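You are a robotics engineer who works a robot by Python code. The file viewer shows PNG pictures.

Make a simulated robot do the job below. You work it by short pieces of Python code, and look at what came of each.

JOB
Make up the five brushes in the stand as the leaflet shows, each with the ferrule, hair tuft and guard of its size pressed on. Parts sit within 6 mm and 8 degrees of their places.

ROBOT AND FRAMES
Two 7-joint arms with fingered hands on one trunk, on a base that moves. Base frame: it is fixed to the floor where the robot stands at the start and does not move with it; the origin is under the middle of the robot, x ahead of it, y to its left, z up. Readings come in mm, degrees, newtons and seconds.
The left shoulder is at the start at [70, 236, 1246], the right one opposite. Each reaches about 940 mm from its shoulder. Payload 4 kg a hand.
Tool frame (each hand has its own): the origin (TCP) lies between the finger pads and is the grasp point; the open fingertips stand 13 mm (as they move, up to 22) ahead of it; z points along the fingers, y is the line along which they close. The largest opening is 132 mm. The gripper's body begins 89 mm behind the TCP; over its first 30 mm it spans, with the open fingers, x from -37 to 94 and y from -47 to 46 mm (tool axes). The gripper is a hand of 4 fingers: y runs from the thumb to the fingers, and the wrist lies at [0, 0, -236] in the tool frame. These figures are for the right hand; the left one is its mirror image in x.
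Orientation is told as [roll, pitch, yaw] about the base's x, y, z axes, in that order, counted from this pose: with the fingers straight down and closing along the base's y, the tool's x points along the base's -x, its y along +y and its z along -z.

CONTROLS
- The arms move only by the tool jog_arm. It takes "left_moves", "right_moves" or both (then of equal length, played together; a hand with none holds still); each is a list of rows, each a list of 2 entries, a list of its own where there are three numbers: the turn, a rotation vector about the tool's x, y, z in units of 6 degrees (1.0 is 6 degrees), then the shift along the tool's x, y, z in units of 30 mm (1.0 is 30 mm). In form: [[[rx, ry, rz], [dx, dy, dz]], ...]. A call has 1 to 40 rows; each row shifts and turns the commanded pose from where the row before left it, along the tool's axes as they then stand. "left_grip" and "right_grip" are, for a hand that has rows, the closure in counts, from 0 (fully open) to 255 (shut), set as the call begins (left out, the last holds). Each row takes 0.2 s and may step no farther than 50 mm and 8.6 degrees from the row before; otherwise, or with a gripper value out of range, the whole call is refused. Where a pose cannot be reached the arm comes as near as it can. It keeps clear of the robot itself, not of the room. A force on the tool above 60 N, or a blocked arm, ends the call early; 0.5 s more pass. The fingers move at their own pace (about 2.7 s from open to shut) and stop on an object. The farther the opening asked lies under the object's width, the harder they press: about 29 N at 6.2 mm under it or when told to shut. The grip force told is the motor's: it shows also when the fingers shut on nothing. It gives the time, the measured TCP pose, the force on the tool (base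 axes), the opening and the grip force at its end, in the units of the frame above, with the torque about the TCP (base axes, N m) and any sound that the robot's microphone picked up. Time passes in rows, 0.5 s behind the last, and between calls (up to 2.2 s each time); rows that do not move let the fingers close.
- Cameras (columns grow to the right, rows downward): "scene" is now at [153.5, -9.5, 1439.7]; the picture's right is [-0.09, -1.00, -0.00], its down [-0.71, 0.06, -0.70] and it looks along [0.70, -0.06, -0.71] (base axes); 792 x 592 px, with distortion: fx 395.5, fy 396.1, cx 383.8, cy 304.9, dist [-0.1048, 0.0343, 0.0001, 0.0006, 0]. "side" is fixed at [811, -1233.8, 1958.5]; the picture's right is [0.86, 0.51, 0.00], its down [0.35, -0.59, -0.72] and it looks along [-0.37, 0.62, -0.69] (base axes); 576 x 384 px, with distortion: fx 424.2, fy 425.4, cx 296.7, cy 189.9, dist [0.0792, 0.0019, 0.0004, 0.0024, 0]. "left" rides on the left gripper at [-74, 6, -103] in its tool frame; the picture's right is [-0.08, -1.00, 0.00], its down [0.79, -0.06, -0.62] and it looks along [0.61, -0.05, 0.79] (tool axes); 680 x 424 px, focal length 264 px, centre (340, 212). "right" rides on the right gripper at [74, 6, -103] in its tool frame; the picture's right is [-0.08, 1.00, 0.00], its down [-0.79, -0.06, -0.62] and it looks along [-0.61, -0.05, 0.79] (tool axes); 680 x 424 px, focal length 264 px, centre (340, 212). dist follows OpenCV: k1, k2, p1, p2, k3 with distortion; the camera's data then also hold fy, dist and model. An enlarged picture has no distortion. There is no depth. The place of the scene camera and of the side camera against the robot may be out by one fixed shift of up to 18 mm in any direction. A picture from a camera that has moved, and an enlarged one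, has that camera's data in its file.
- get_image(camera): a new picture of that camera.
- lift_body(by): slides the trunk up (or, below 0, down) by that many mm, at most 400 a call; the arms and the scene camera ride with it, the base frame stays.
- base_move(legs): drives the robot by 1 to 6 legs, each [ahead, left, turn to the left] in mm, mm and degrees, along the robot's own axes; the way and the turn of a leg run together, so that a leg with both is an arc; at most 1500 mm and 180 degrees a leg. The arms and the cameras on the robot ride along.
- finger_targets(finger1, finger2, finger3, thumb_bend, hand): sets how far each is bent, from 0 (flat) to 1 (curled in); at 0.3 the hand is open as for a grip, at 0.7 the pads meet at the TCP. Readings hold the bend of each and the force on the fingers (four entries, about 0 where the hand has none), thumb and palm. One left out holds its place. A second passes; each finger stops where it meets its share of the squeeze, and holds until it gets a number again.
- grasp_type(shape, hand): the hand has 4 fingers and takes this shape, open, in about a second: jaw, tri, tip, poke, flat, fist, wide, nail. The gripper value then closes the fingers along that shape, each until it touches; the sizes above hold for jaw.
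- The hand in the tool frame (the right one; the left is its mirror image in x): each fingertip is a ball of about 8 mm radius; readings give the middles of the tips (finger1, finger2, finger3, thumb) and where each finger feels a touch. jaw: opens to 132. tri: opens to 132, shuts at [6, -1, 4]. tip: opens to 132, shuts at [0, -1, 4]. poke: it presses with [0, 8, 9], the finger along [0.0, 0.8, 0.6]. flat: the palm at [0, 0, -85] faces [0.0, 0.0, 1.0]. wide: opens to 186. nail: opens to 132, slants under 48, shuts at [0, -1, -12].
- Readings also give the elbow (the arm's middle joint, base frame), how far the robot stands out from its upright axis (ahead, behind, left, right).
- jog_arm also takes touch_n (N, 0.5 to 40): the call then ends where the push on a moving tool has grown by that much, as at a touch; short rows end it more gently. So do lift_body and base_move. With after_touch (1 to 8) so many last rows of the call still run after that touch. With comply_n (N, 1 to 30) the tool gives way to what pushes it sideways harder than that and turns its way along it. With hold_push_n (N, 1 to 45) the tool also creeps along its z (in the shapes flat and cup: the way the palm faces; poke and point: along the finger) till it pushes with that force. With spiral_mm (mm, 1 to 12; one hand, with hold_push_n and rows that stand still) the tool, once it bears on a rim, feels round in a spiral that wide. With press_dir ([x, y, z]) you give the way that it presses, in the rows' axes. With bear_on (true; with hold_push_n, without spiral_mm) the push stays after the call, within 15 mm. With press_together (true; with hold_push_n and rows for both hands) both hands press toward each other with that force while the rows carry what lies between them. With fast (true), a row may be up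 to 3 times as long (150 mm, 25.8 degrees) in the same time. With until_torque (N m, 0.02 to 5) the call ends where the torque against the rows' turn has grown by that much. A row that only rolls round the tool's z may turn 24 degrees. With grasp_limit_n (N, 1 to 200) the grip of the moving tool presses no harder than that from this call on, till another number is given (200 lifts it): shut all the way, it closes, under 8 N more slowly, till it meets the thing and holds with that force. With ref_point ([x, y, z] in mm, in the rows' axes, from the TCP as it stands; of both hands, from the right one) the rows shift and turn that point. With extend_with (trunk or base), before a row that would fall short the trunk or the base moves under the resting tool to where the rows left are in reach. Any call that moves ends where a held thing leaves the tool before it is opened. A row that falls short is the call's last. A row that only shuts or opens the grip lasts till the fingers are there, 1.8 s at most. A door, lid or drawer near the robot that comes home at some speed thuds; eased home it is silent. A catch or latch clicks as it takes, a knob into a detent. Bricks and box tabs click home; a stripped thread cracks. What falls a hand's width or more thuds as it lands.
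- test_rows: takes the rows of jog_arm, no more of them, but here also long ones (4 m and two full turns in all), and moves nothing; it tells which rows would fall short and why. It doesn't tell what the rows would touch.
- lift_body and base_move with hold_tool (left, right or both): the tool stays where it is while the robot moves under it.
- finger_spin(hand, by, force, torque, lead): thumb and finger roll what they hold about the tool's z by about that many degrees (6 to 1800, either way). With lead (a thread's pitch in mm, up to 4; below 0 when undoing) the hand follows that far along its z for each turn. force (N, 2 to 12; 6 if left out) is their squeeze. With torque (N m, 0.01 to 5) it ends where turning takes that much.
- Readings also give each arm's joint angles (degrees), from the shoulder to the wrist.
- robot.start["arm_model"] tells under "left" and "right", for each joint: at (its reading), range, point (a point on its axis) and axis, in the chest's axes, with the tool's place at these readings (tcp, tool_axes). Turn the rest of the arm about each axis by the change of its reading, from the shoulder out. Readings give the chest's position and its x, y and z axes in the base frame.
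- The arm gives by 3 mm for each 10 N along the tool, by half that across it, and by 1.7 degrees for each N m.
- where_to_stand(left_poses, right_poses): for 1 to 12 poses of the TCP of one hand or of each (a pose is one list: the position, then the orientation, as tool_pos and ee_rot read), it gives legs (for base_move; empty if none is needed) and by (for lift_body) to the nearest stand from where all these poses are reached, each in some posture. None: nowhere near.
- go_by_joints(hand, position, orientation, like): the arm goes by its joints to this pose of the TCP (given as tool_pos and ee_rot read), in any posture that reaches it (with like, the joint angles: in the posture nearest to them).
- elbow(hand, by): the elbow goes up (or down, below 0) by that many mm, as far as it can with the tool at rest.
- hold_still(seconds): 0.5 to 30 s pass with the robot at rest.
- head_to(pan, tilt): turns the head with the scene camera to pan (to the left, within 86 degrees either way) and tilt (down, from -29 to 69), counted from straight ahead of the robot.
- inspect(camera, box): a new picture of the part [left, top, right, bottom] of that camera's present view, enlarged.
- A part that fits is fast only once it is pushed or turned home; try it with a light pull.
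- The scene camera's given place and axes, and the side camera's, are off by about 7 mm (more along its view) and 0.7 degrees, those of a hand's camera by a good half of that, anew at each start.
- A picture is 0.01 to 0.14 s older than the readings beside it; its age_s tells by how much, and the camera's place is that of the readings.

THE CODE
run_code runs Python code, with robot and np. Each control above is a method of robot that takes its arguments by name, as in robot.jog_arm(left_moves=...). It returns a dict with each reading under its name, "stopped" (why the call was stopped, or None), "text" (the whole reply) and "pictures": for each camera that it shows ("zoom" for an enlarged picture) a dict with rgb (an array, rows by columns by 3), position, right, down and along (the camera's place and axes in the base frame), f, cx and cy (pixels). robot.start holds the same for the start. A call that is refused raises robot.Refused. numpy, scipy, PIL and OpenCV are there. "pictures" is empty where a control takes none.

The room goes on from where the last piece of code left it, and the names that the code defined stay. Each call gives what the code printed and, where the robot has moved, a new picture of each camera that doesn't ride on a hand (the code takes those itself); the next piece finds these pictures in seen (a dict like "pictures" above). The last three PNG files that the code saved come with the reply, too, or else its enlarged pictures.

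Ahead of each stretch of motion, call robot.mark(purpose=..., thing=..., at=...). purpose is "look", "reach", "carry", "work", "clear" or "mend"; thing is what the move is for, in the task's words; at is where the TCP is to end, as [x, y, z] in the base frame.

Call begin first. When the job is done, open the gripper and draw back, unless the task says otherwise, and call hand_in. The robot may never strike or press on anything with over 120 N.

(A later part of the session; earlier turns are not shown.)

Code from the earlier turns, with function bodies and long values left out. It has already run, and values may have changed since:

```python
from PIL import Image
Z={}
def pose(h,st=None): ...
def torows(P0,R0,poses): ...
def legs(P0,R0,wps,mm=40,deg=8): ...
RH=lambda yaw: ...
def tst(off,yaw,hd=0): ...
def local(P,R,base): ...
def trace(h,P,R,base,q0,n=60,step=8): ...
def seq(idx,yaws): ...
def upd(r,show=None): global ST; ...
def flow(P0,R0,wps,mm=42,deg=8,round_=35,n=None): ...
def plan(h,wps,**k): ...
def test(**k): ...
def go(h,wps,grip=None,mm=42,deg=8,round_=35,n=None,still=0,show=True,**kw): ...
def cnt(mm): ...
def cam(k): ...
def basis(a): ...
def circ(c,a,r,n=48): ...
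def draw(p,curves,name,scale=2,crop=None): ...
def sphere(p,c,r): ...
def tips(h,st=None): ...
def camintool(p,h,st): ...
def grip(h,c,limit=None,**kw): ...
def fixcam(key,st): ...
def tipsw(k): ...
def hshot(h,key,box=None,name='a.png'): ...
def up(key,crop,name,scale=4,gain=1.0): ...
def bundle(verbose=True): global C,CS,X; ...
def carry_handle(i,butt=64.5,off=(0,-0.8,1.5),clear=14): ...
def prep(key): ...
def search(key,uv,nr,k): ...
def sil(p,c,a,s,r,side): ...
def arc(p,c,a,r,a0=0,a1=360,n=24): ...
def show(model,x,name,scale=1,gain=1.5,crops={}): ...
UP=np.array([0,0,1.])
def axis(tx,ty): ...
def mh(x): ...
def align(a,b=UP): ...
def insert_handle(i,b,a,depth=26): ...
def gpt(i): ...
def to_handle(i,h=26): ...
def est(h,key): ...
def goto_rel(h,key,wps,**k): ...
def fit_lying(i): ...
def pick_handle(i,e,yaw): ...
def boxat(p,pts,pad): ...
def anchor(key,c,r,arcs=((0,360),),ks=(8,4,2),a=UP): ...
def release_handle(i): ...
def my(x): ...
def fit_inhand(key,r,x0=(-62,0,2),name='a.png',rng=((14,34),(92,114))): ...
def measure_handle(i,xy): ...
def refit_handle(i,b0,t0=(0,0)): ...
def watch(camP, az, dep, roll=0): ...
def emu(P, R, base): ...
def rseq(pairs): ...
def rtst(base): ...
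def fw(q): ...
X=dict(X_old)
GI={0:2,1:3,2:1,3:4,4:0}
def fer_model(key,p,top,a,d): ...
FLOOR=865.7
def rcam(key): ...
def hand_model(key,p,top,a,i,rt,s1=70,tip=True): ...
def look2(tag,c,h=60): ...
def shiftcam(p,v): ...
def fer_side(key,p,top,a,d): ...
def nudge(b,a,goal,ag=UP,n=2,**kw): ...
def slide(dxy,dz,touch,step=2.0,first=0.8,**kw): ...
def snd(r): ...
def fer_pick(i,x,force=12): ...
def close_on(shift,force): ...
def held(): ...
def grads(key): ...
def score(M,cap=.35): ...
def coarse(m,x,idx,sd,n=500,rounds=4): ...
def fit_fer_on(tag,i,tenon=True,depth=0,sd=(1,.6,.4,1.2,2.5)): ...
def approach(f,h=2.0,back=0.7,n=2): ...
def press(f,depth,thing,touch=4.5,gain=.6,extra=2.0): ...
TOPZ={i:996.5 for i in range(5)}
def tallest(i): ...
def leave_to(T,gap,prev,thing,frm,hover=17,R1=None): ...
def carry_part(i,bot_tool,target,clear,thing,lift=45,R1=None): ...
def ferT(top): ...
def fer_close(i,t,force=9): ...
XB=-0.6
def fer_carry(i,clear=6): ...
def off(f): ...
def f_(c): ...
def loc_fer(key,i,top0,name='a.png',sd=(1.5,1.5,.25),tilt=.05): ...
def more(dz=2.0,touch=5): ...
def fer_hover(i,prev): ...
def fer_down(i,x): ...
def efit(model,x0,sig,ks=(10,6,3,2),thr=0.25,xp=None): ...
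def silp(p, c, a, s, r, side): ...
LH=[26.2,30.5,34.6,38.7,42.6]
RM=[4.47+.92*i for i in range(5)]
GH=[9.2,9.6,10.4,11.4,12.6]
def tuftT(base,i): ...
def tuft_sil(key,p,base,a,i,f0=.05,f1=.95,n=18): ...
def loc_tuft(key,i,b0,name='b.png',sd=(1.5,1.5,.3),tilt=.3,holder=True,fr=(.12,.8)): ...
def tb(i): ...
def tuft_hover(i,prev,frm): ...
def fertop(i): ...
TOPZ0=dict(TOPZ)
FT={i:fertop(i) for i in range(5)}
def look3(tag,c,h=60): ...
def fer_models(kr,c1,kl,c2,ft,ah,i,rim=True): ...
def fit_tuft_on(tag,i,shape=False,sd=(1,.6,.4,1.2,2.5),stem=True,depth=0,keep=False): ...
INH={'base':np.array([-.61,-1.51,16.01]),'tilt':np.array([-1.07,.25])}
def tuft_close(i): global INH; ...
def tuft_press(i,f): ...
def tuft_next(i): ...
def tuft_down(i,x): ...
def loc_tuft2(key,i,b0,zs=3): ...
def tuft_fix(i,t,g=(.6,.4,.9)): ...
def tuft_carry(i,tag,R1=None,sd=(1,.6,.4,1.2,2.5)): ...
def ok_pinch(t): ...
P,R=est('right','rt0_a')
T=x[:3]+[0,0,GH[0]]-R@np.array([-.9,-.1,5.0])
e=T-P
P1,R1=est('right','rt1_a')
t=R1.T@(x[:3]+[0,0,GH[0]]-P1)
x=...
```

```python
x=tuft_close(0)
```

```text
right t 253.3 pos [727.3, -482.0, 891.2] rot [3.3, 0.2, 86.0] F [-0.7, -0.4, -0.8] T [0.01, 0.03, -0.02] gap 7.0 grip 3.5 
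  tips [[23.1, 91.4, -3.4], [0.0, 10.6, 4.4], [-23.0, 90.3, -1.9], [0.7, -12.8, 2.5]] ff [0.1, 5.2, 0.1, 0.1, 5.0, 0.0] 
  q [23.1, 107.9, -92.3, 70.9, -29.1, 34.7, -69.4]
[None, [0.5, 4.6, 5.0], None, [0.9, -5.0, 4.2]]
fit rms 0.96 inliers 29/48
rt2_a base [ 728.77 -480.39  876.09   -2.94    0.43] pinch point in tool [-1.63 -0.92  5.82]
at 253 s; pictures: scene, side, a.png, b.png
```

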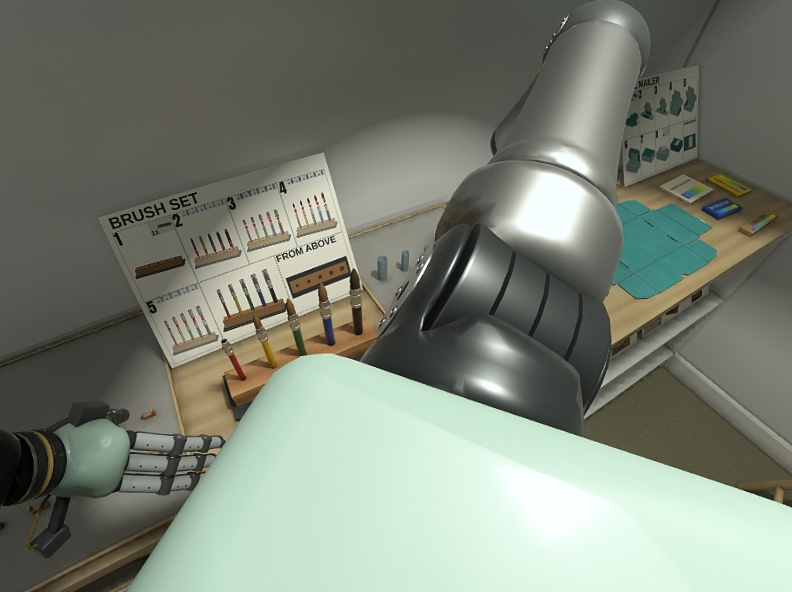

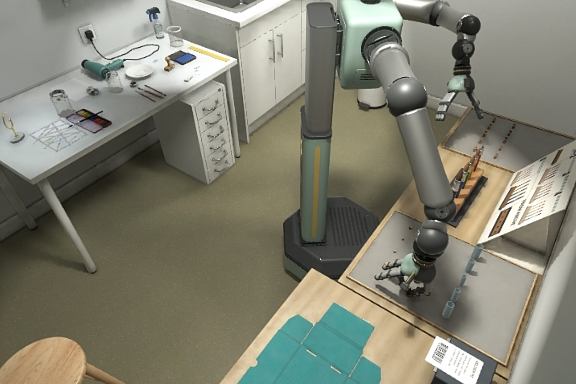

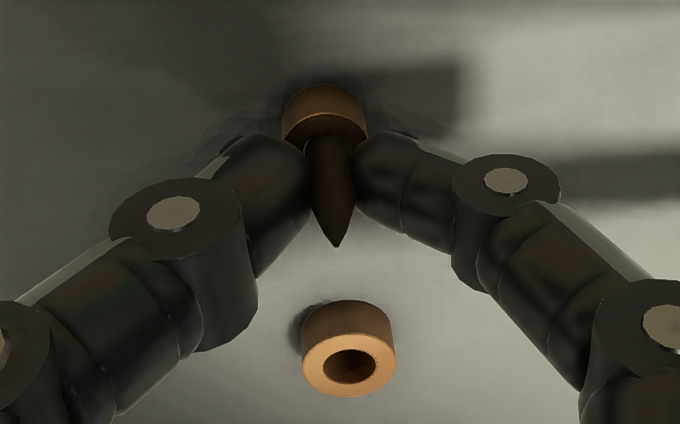

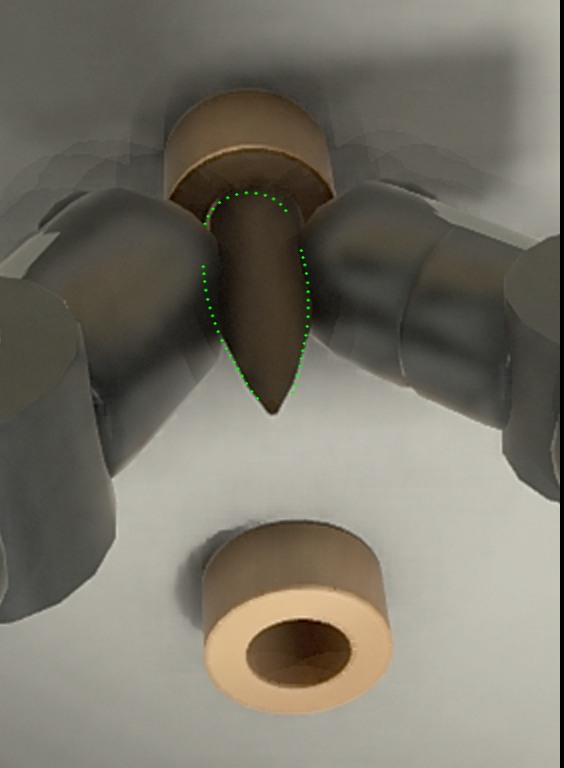

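```python
INH['tilt']=np.array([-1.2,0.]);INH['base']=INH['base']+[.3,.5,-.3]
f=tuft_carry(0,'t3',None,sd=(1,.8,.5,2,2.5))
```

```text
right t 258.3 pos [748.9, 108.2, 1045.0] rot [3.0, 0.0, 85.8] F [-0.5, -0.4, -0.1] T [0.02, 0.03, -0.03] gap 4.1 grip 4.4 
  tips [[22.8, 84.9, 0.5], [0.1, 9.6, 5.8], [-22.7, 85.6, 0.2], [0.1, -13.2, 4.7]] ff [0.0, 3.4, 0.0, 0.0, 3.6, 0.0] 
  q [-33.3, 135.3, 19.8, 123.2, -50.9, 21.7, 9.6]
fit rms 0.95 inliers 106/148
fit rms 0.69 inliers 204/252
ferrule top [ 749.87  111.2  1015.34] lean [-0.09  0.13] | stem bottom - top [-0.02 -5.02  5.09] tilt [-3.26  0.95] | in tool [-0.17 -1.66 14.66 -3.24  0.84] cam [-0.62 -2.18  0.63  0.26 -0.65] stem [3.35 9.8 ]
off 5.0225730320415645
at 258 s; pictures: scene, side, c.png, b.png, a.png
```

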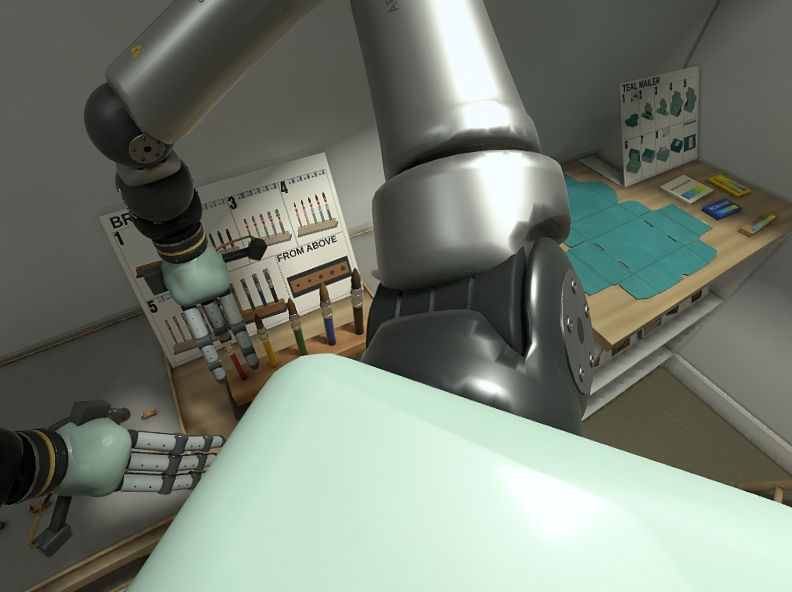

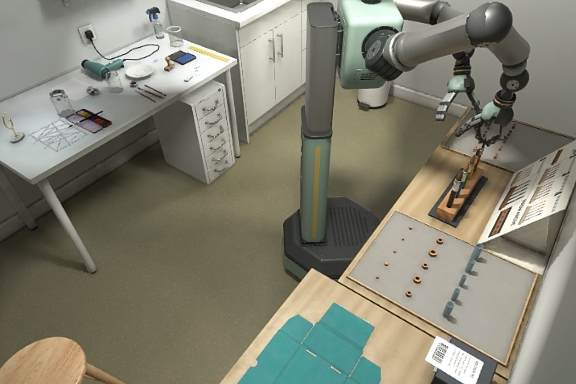

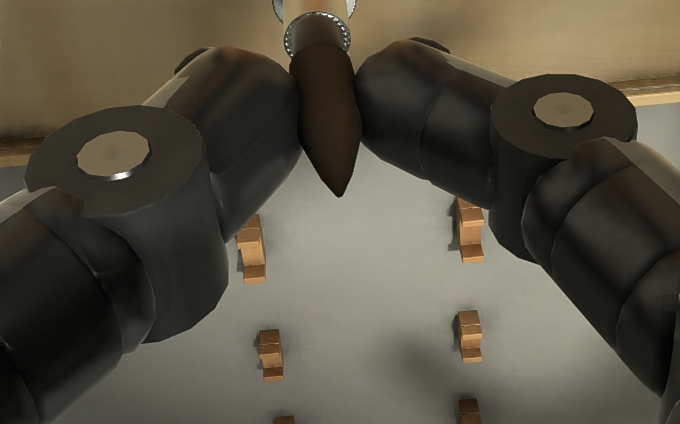

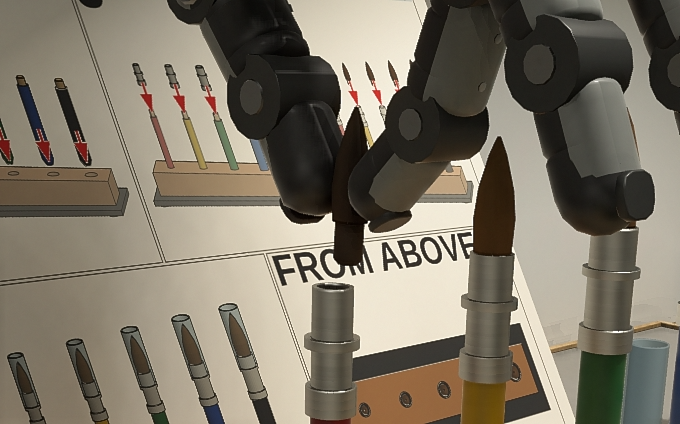

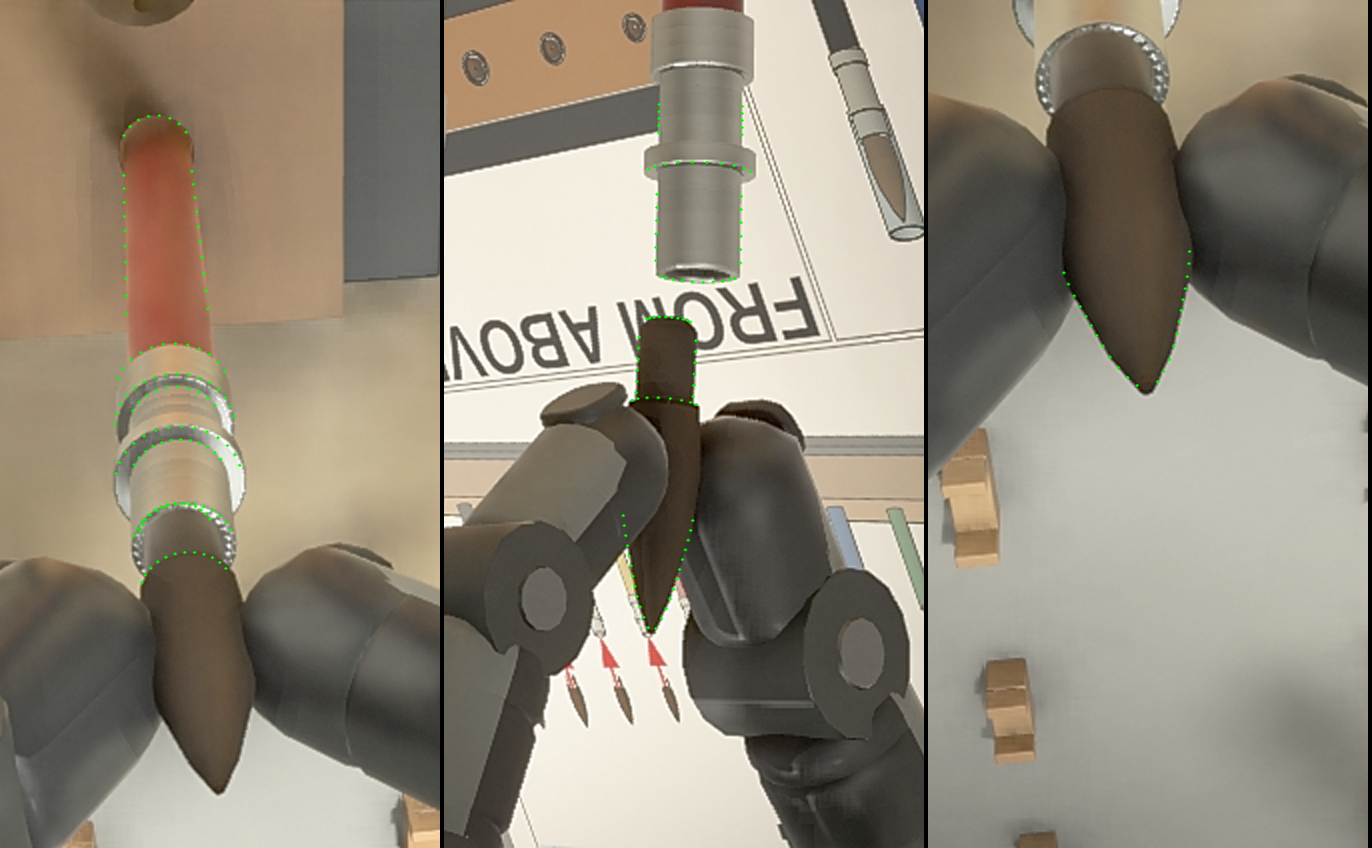

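```python
r=approach(f,2.4,.5,n=3)
look3('t4',FT[0]);f=fit_tuft_on('t4',0,sd=(.3,.3,.3,.8,1));print(off(f))
```

```text
right t 259.2 pos [748.6, 111.9, 1043.0] rot [6.2, -0.5, 86.0] F [0.9, -1.0, -0.8] T [0.02, 0.0, 0.03] gap 4.0 grip 3.9 
  tips [[22.8, 85.9, -0.8], [0.1, 9.6, 5.8], [-22.1, 85.1, 0.4], [0.1, -13.2, 4.7]] ff [0.0, 3.4, 0.0, 0.0, 3.5, 0.0] 
  q [-34.8, 135.2, 20.1, 120.4, -50.0, 25.3, 7.9]
fit rms 0.84 inliers 109/148
fit rms 0.69 inliers 208/252
ferrule top [ 749.84  111.44 1015.31] lean [-0.11  0.24] | stem bottom - top [-1.11  1.12  3.05] tilt [ 0.37 -0.77] | in tool [-0.26 -1.48 14.55 -2.79  0.01] cam [ 0.03 -0.36  0.05  0.36 -0.65] stem [3.35 9.8 ]
1.5763896050228663
at 259 s; pictures: scene, side, c.png, b.png, a.png
```

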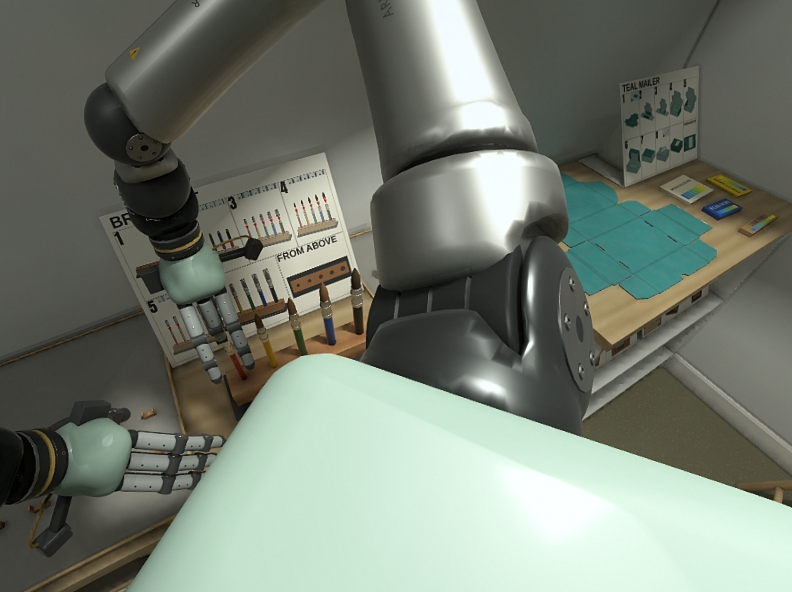

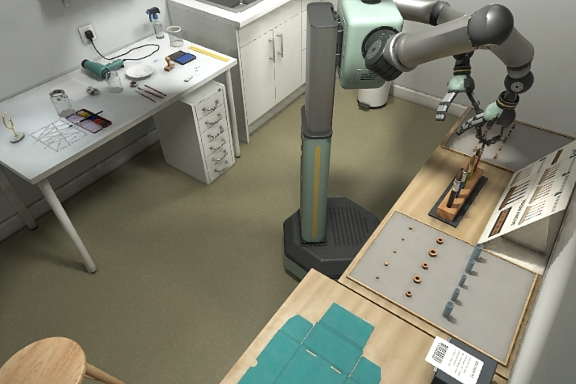

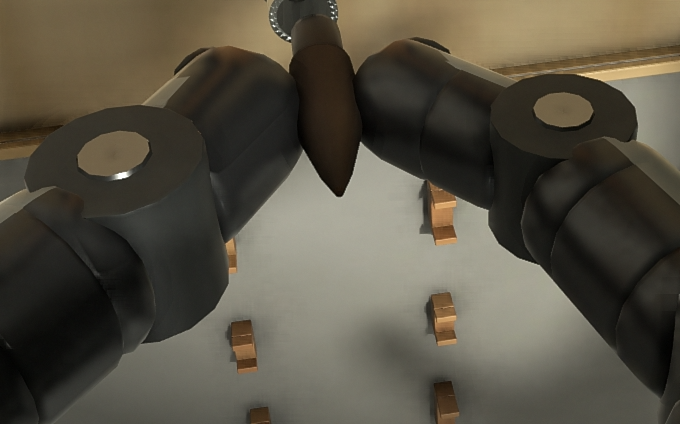

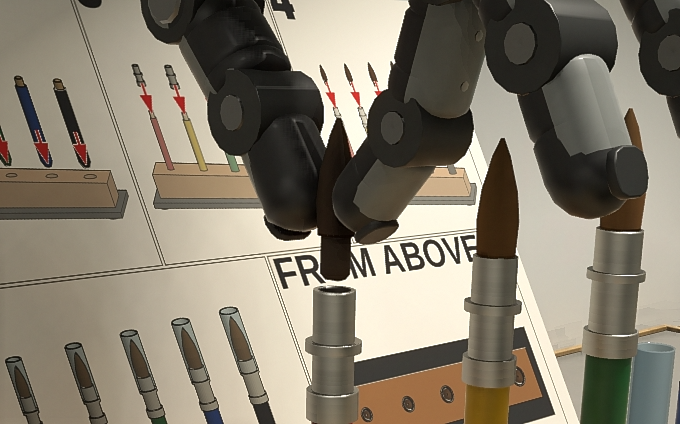

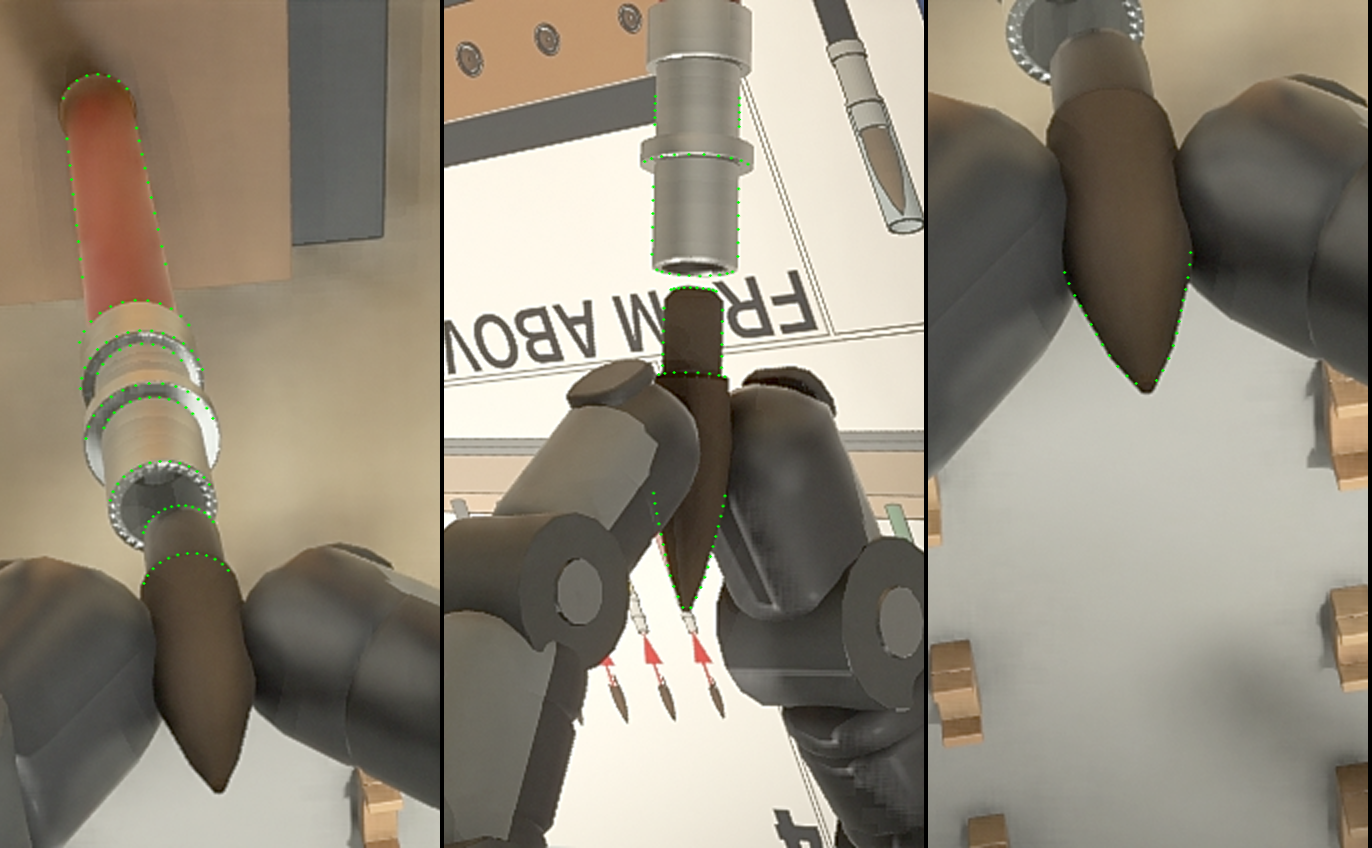

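```python
e=f['t']-f['b'];P,R=pose('right')
r=upd(robot.jog_arm(right_moves=torows(P,R,[(P+[e[0]*.45,e[1]*.45,-1.0],R),(P+[e[0]*.45,e[1]*.45,-2.2],R)])),['right'])
look3('t4',FT[0]);f=fit_tuft_on('t4',0,keep=True);print(off(f))
```

```text
right t 260.0 pos [748.7, 112.8, 1040.9] rot [6.1, -0.6, 86.0] F [0.1, -0.5, -0.1] T [0.01, -0.01, 0.01] gap 4.0 grip 3.9 
  tips [[22.8, 85.9, -0.8], [0.1, 9.6, 5.8], [-22.1, 85.1, 0.4], [0.1, -13.2, 4.7]] ff [0.1, 3.5, 0.1, 0.0, 3.5, 0.0] 
  q [-35.3, 135.2, 20.1, 120.2, -49.8, 24.9, 7.8]
fit rms 0.86 inliers 108/148
fit rms 0.71 inliers 186/228
ferrule top [ 749.76  111.48 1015.39] lean [-0.14  0.26] | stem bottom - top [-0.32  1.17  0.55] tilt [ 0.32 -0.78] | in tool [-0.26 -1.49 14.57 -2.79  0.04] cam [ 0.35 -1.12  0.57  0.33 -0.56] stem [3.35 9.8 ]
1.2116564699033234
at 260 s; pictures: scene, side, c.png, b.png, a.png
```

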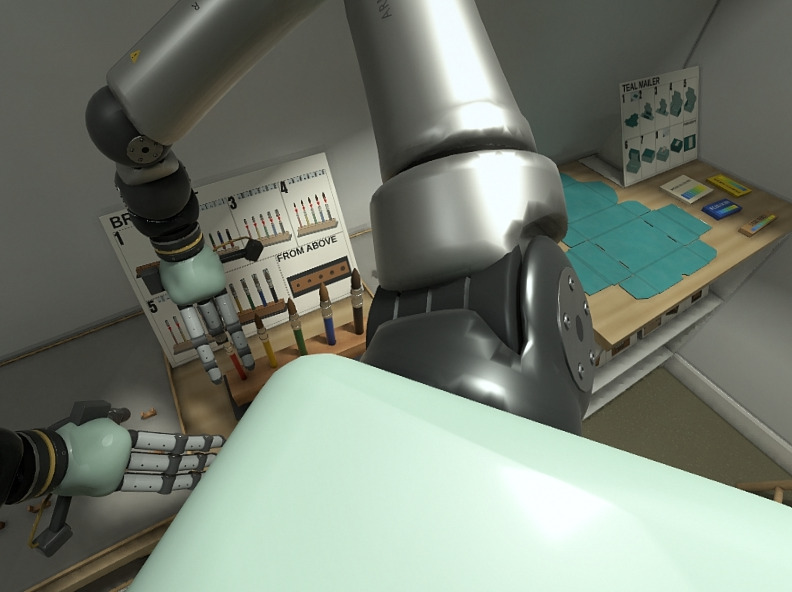

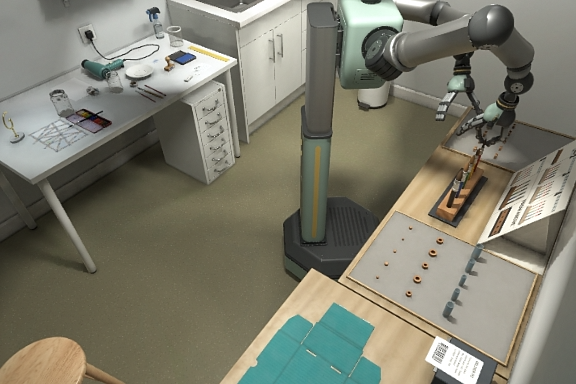

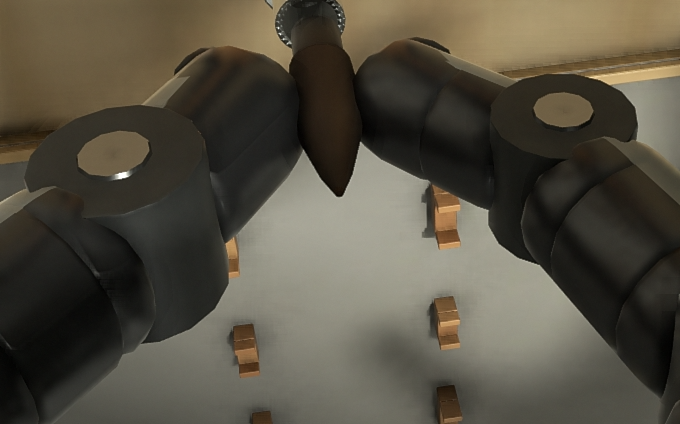

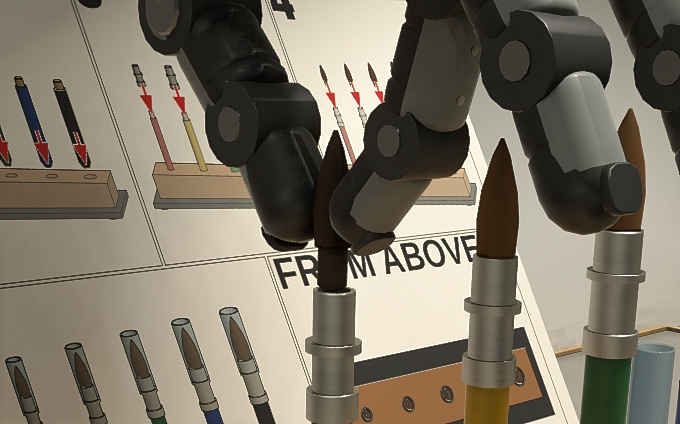

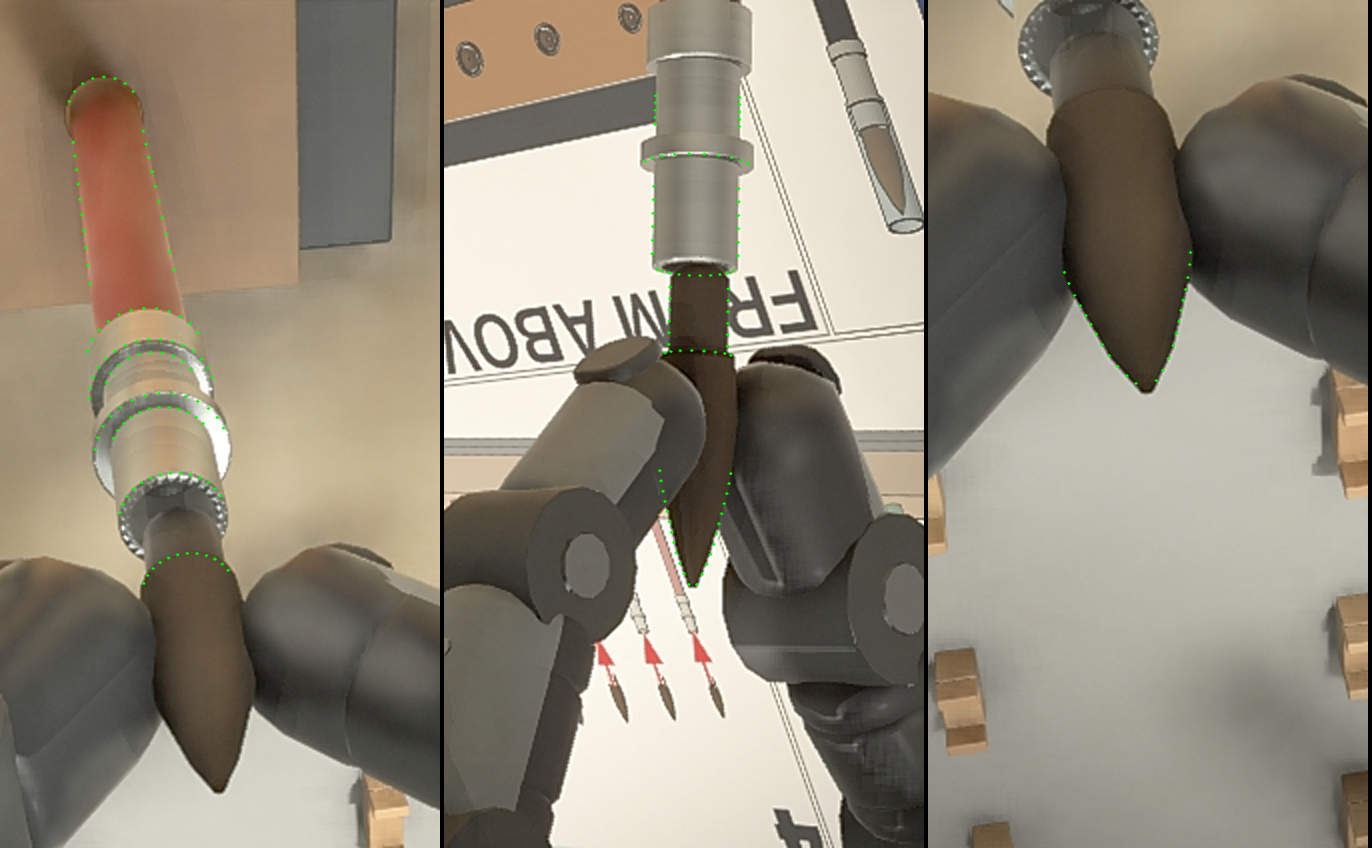

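```python
robot.mark(purpose='work',thing='smallest hair tuft',at=(pose('right')[0]+[0,-1,-10.5]).tolist())
r=slide([.2,-.9],3.2,2.0,step=1.0,first=.1)
look3('t4',FT[0]);f=fit_tuft_on('t4',0,stem=False,depth=3,sd=(.3,.3,.3,1,1.5));print(off(f))
```

```text
right t 261.4 pos [748.2, 112.6, 1037.1] rot [6.1, -0.6, 86.1] F [0.6, 0.2, 0.4] T [0.02, -0.02, -0.02] gap 4.0 grip 4.5 
  tips [[22.8, 85.9, -0.8], [0.1, 9.6, 5.8], [-22.1, 85.1, 0.4], [0.1, -13.2, 4.7]] ff [0.0, 3.5, 0.0, 0.0, 3.5, 0.1] 
  q [-35.6, 135.0, 19.9, 120.2, -49.6, 24.5, 7.6]
went [-0.5 -0.2 -3.8] [None, [1.0, 4.4, 6.7], None, [0.6, -5.2, 4.8]] []
fit rms 0.88 inliers 110/148
fit rms 0.67 inliers 187/228
ferrule top [ 749.95  111.33 1015.34] lean [-0.06  0.2 ] | stem bottom - top [-0.04 -0.13 -2.84] tilt [-0.13 -0.01] | in tool [-0.44 -1.69 15.08 -3.24  0.87] cam [ 0.58 -2.08  0.76  0.36 -0.68] stem [3.35 9.8 ]
0.13047695040395588
at 261 s; pictures: scene, side, c.png, b.png, a.png
```

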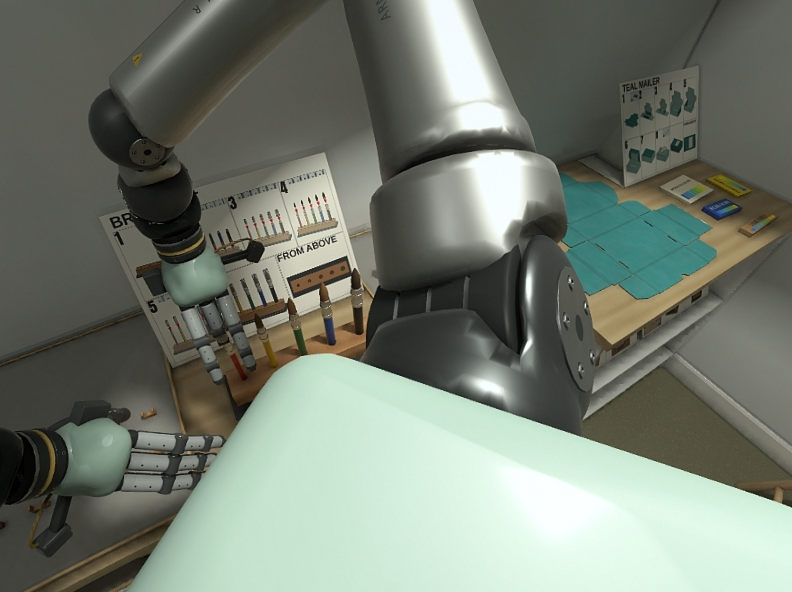

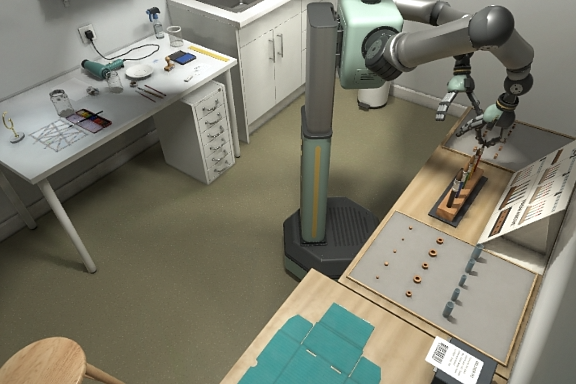

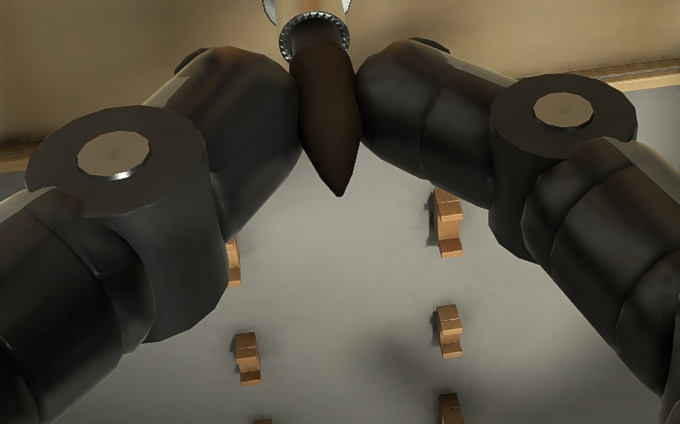

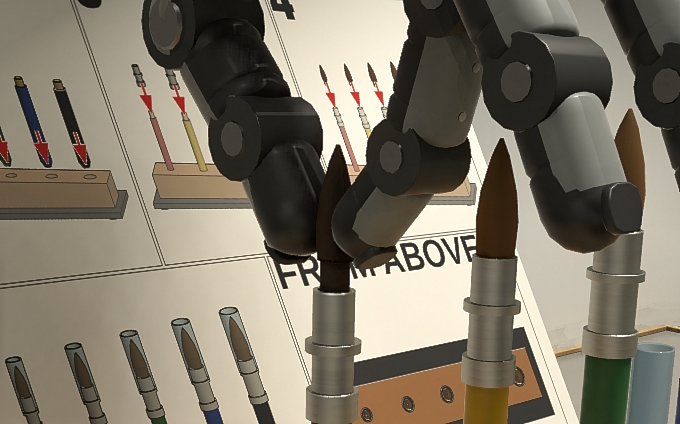

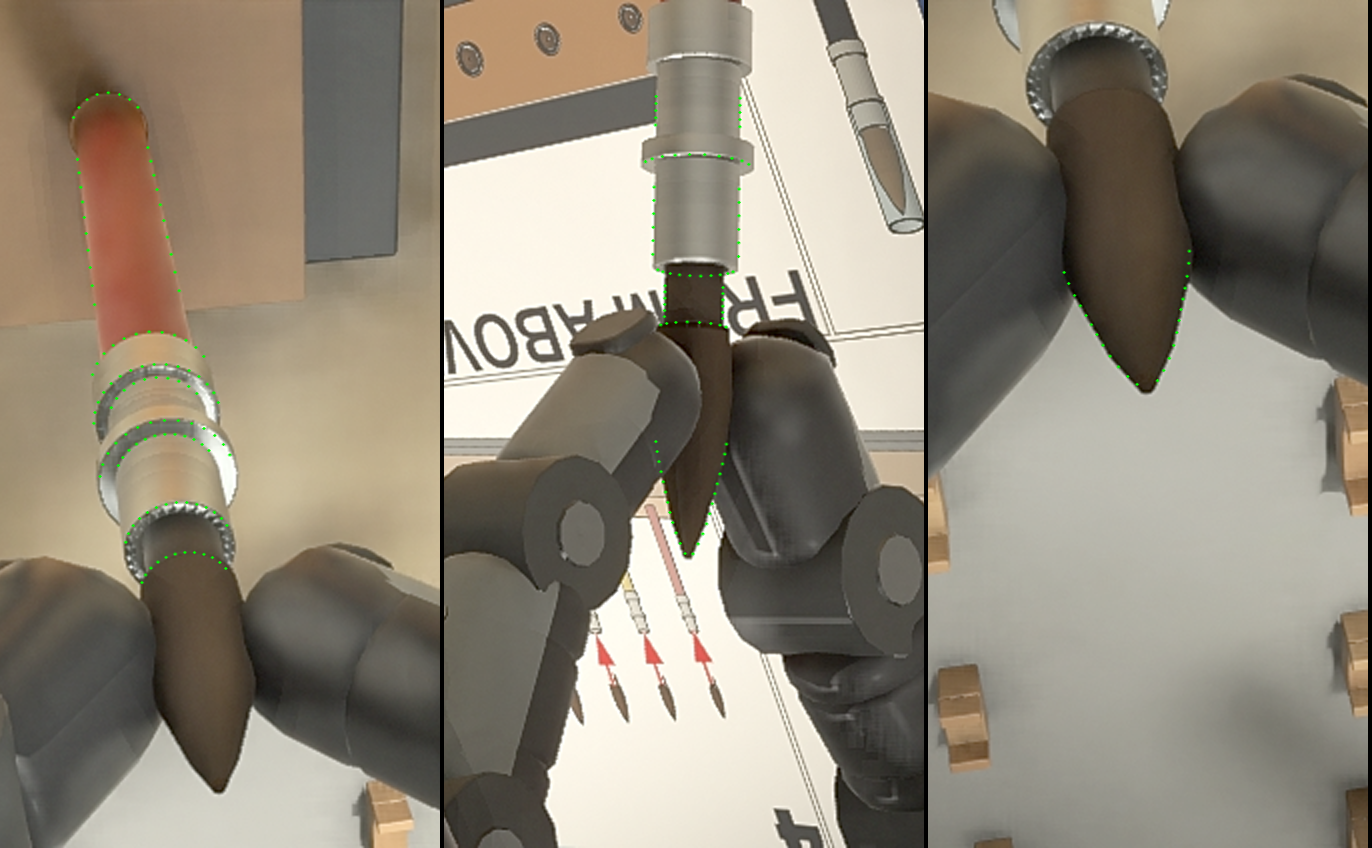

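```python
r=slide([0,0],7.0+3.0,5.5,step=2,first=1.5)
look3('t5',FT[0]);f=fit_tuft_on('t5',0,stem=False,depth=8,sd=(.5,.4,1,1,2))
```

```text
right t 263.1 pos [749.8, 111.5, 1028.5] rot [6.1, -0.7, 86.0] F [0.2, 0.9, 3.4] T [0.02, 0.02, 0.04] gap 5.0 grip 9.3 
  tips [[23.5, 82.5, 0.9], [-0.2, 9.4, 4.9], [-23.3, 82.9, 1.0], [0.7, -12.1, 2.5]] ff [0.1, 6.7, 0.0, 0.0, 6.6, 0.0] 
  q [-36.8, 134.9, 19.7, 120.0, -48.9, 23.4, 7.6]
went [ 1.6 -1.1 -8.6] [None, [0.6, 4.0, 5.7], None, [0.8, -5.5, 3.3]] ['heard: snap']
fit rms 0.80 inliers 113/148
fit rms 0.60 inliers 180/216
ferrule top [ 749.9   110.14 1015.33] lean [-0.08 -0.35] | stem bottom - top [ 0.02 -0.48 -9.67] tilt [-0.02  0.9 ] | in tool [ 0.38 -1.45 13.09 -3.07  1.82] cam [-0.31 -1.23  0.35  0.   -0.27] stem [3.35 9.8 ]
at 263 s; pictures: scene, side, c.png, b.png, a.png
```

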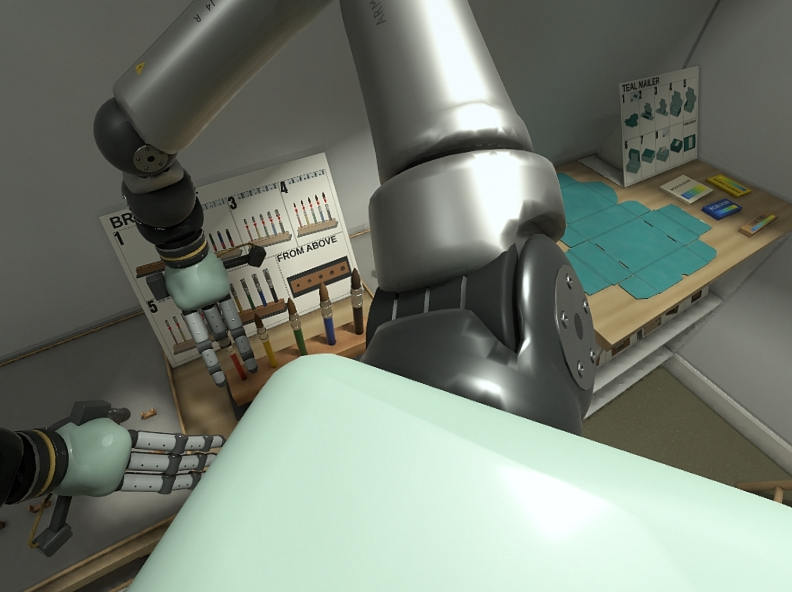

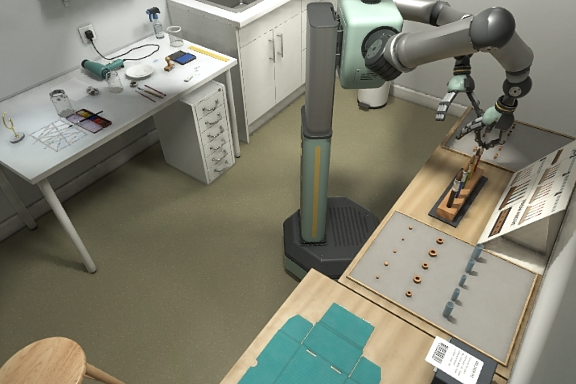

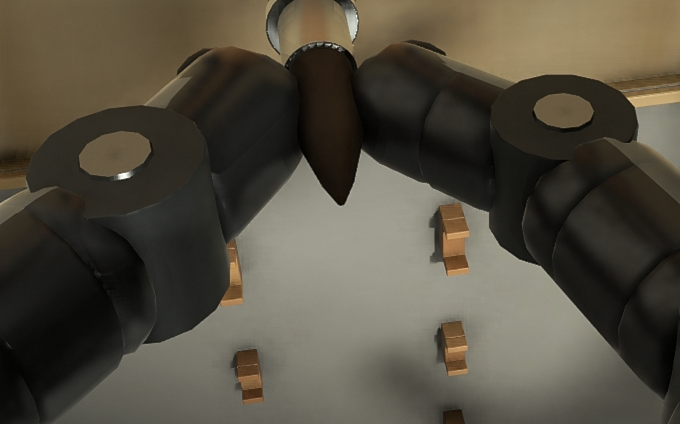

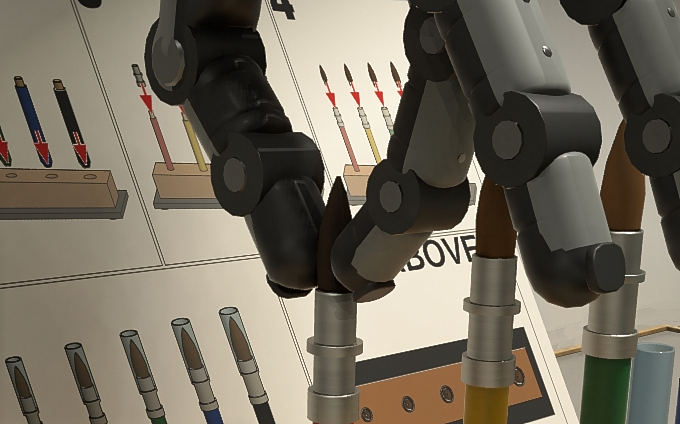

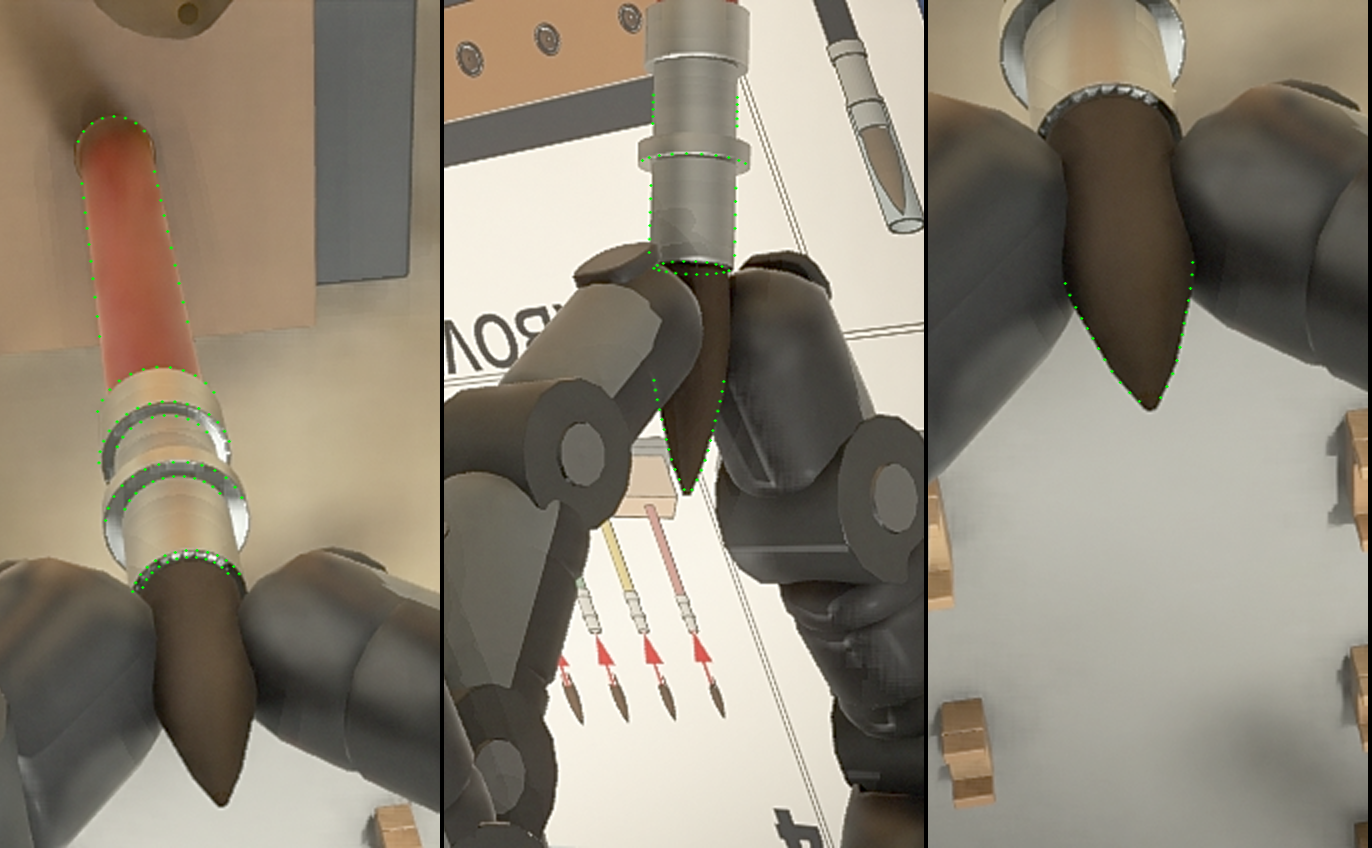

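```python
TOPZ[0]=TOPZ0[0]+LH[0]
print([k for k in Z])
ims=[Z[k]['rgb'] for k in ['r_parts','r3_parts','rf0_b','l8_c']]
print([i.shape for i in ims])
H_=max(i.shape[0] for i in ims);W_=max(i.shape[1] for i in ims)
ims=[np.pad(i,((0,H_-i.shape[0]),(0,W_-i.shape[1]),(0,0))) for i in ims]
Image.fromarray(np.vstack([np.hstack(ims[:2]),np.hstack(ims[2:])])).save('a.png')
```

```text
['r_parts', 'd_stand', 'd_handles', 's_stand', 's_parts', 's_handles', 'd_parts', 'd_leaf', 's_rest', 's_hand', 'd_rh', 'd_lh', 's_lh', 's2_handles', 's2_stand', 'r2', 'r2_stand', 'r2_parts', 's2_parts', 'l3', 'r3', 'l3_a', 'r3_stand', 'r3_parts', 'l3_t', 'l4_a', 'l5_a', 'l5_b', 'l6_a', 'l7_a', 'l8', 'r8_a', 'l8_a', 'l8_b', 'r8_b', 'l8_c', 'r9_b', 'l9_b', 'r10_b', 'l10_b', 'lp3_a', 'lg3_a', 'lh3_b', 'rh3', 'rh3_b', 'lt_b', 'lr3_b', 'lp2_a', 'lg2_a', 'lh2_b', 'rh2', 'rh2_b', 'lr2_b', 'lp1_a', 'lg1_a', 'ly1_a', 'sy1', 'dy1', 'ly2_a', 'sy2', 'ly3_a', 'ly4_a', 'lh1_b', 'rh1', 'rh1_b', 'lr1_b', 'lp0_a', 'lq0_a', 'lq1_a', 'lq2_a', 'lh0_b', 'rh0', 'rh0_b', 'lr0_b', 'lw0', 'rf0', 'rf0_a', 'rf0_b', 'lw0_a', 'rf1_a', 'rf2_a', 'lw1_a', 'dw1', 'rm0_a', 'lm0', 'lm0_a', 'rm1_a', 'lm1', 'lm1_a', 'rm2_a', 'lm2', 'lm2_a', 'rm3_a', 'lm3', 'lm3_a', 'rf1_b', 'rt0_a', 'rt1_a', 'rt1', 'rt2_a', 'rt3_a', 'lt3', 'lt3_a', 'rt3_b', 'rt4_b', 'rt4_a', 'lt4', 'lt4_a', 'rt5_b', 'rt5_a', 'lt5', 'lt5_a', 'lt6_a']
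[(424, 680, 3), (424, 680, 3), (424, 680, 3), (424, 680, 3)]
at 263 s; pictures: a.png
```

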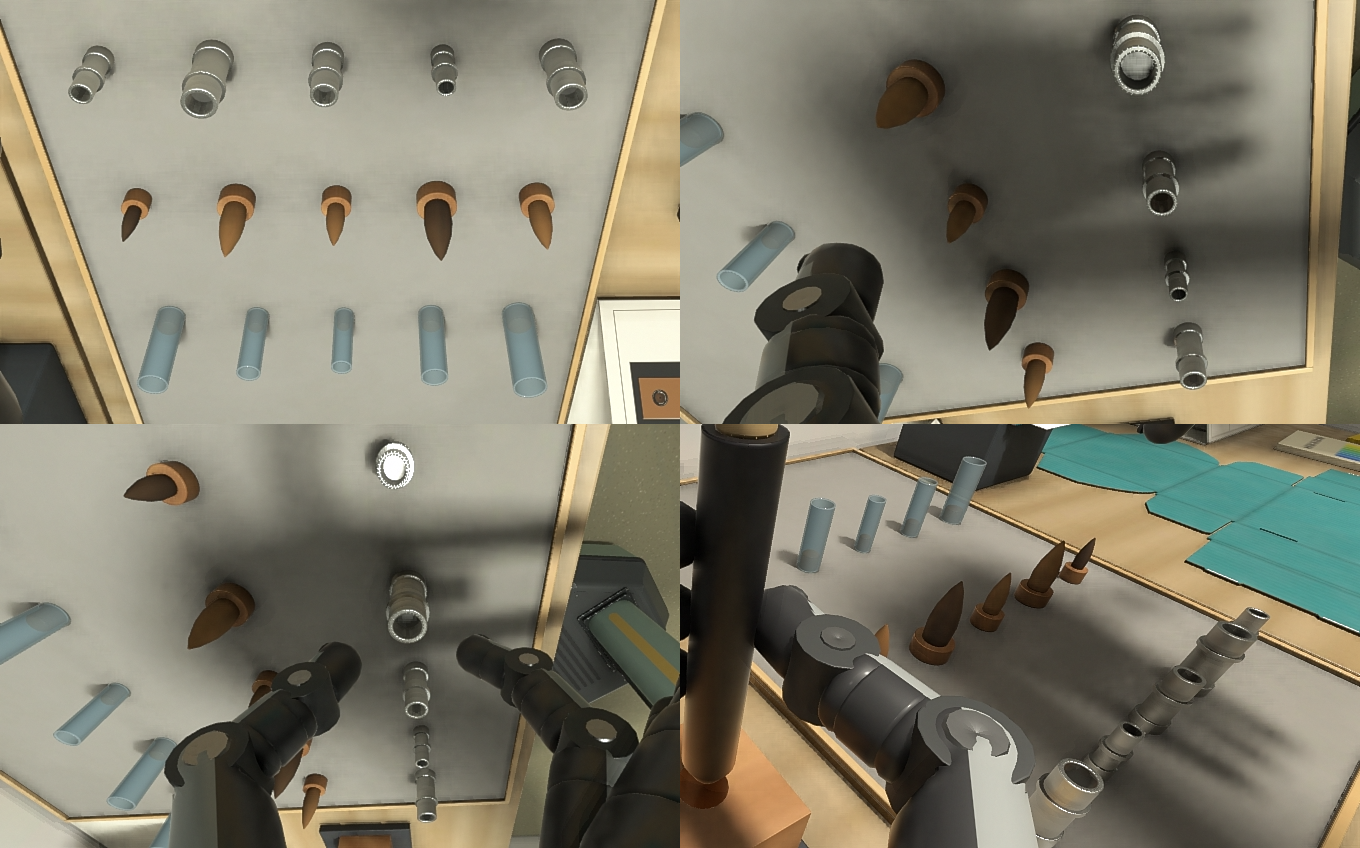

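```python
LG={i:X['G%d'%GI[i]][2]-FLOOR for i in range(5)};RG={}
print(LG)
for i in range(5):
    g=X['G%d'%GI[i]];keys=['r_parts']+(['l8_c'] if i!=4 else [])
    def m(x):
        top=x[:3];M=[]
        for k in keys:
            p=cam(k)
            M+=[(k,p,arc(p,top,UP,x[3],0,360,24)),(k,p,arc(p,np.array([*top[:2],FLOOR]),UP,x[3],-70,70,10))]
            for s in(1,-1):M+=[(k,p,sil(p,top,UP,-np.linspace(4,LG[i]-4,12),x[3],s))]
        return M
    x=efit(m,[*g,6.4+i],[1,1,1,1],ks=(3,2,2));print(i,x,x[2]-FLOOR);RG[i]=x[3]
    if i==2:show(m,x,'a.png',2,1.)
```

```text
{0: np.float64(43.881508397777225), 1: np.float64(47.15190061896976), 2: np.float64(51.66091414351615), 3: np.float64(55.29201427140629), 4: np.float64(58.87079455100718)}
fit rms 0.62 inliers 101/116
0 [ 845.59 -370.63  909.11    6.5 ] 43.40926297254509
fit rms 0.68 inliers 99/116
1 [ 841.37 -430.21  913.01    7.46] 47.307594681734486
fit rms 0.66 inliers 102/116
2 [ 849.76 -311.    917.      8.51] 51.30419874897893
fit rms 0.62 inliers 103/116
3 [ 837.22 -489.79  921.23    9.48] 55.52898650976056
fit rms 0.59 inliers 49/58
4 [ 854.37 -251.33  924.37   10.55] 58.66515469908029
at 263 s; pictures: none, as the robot has not moved
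```

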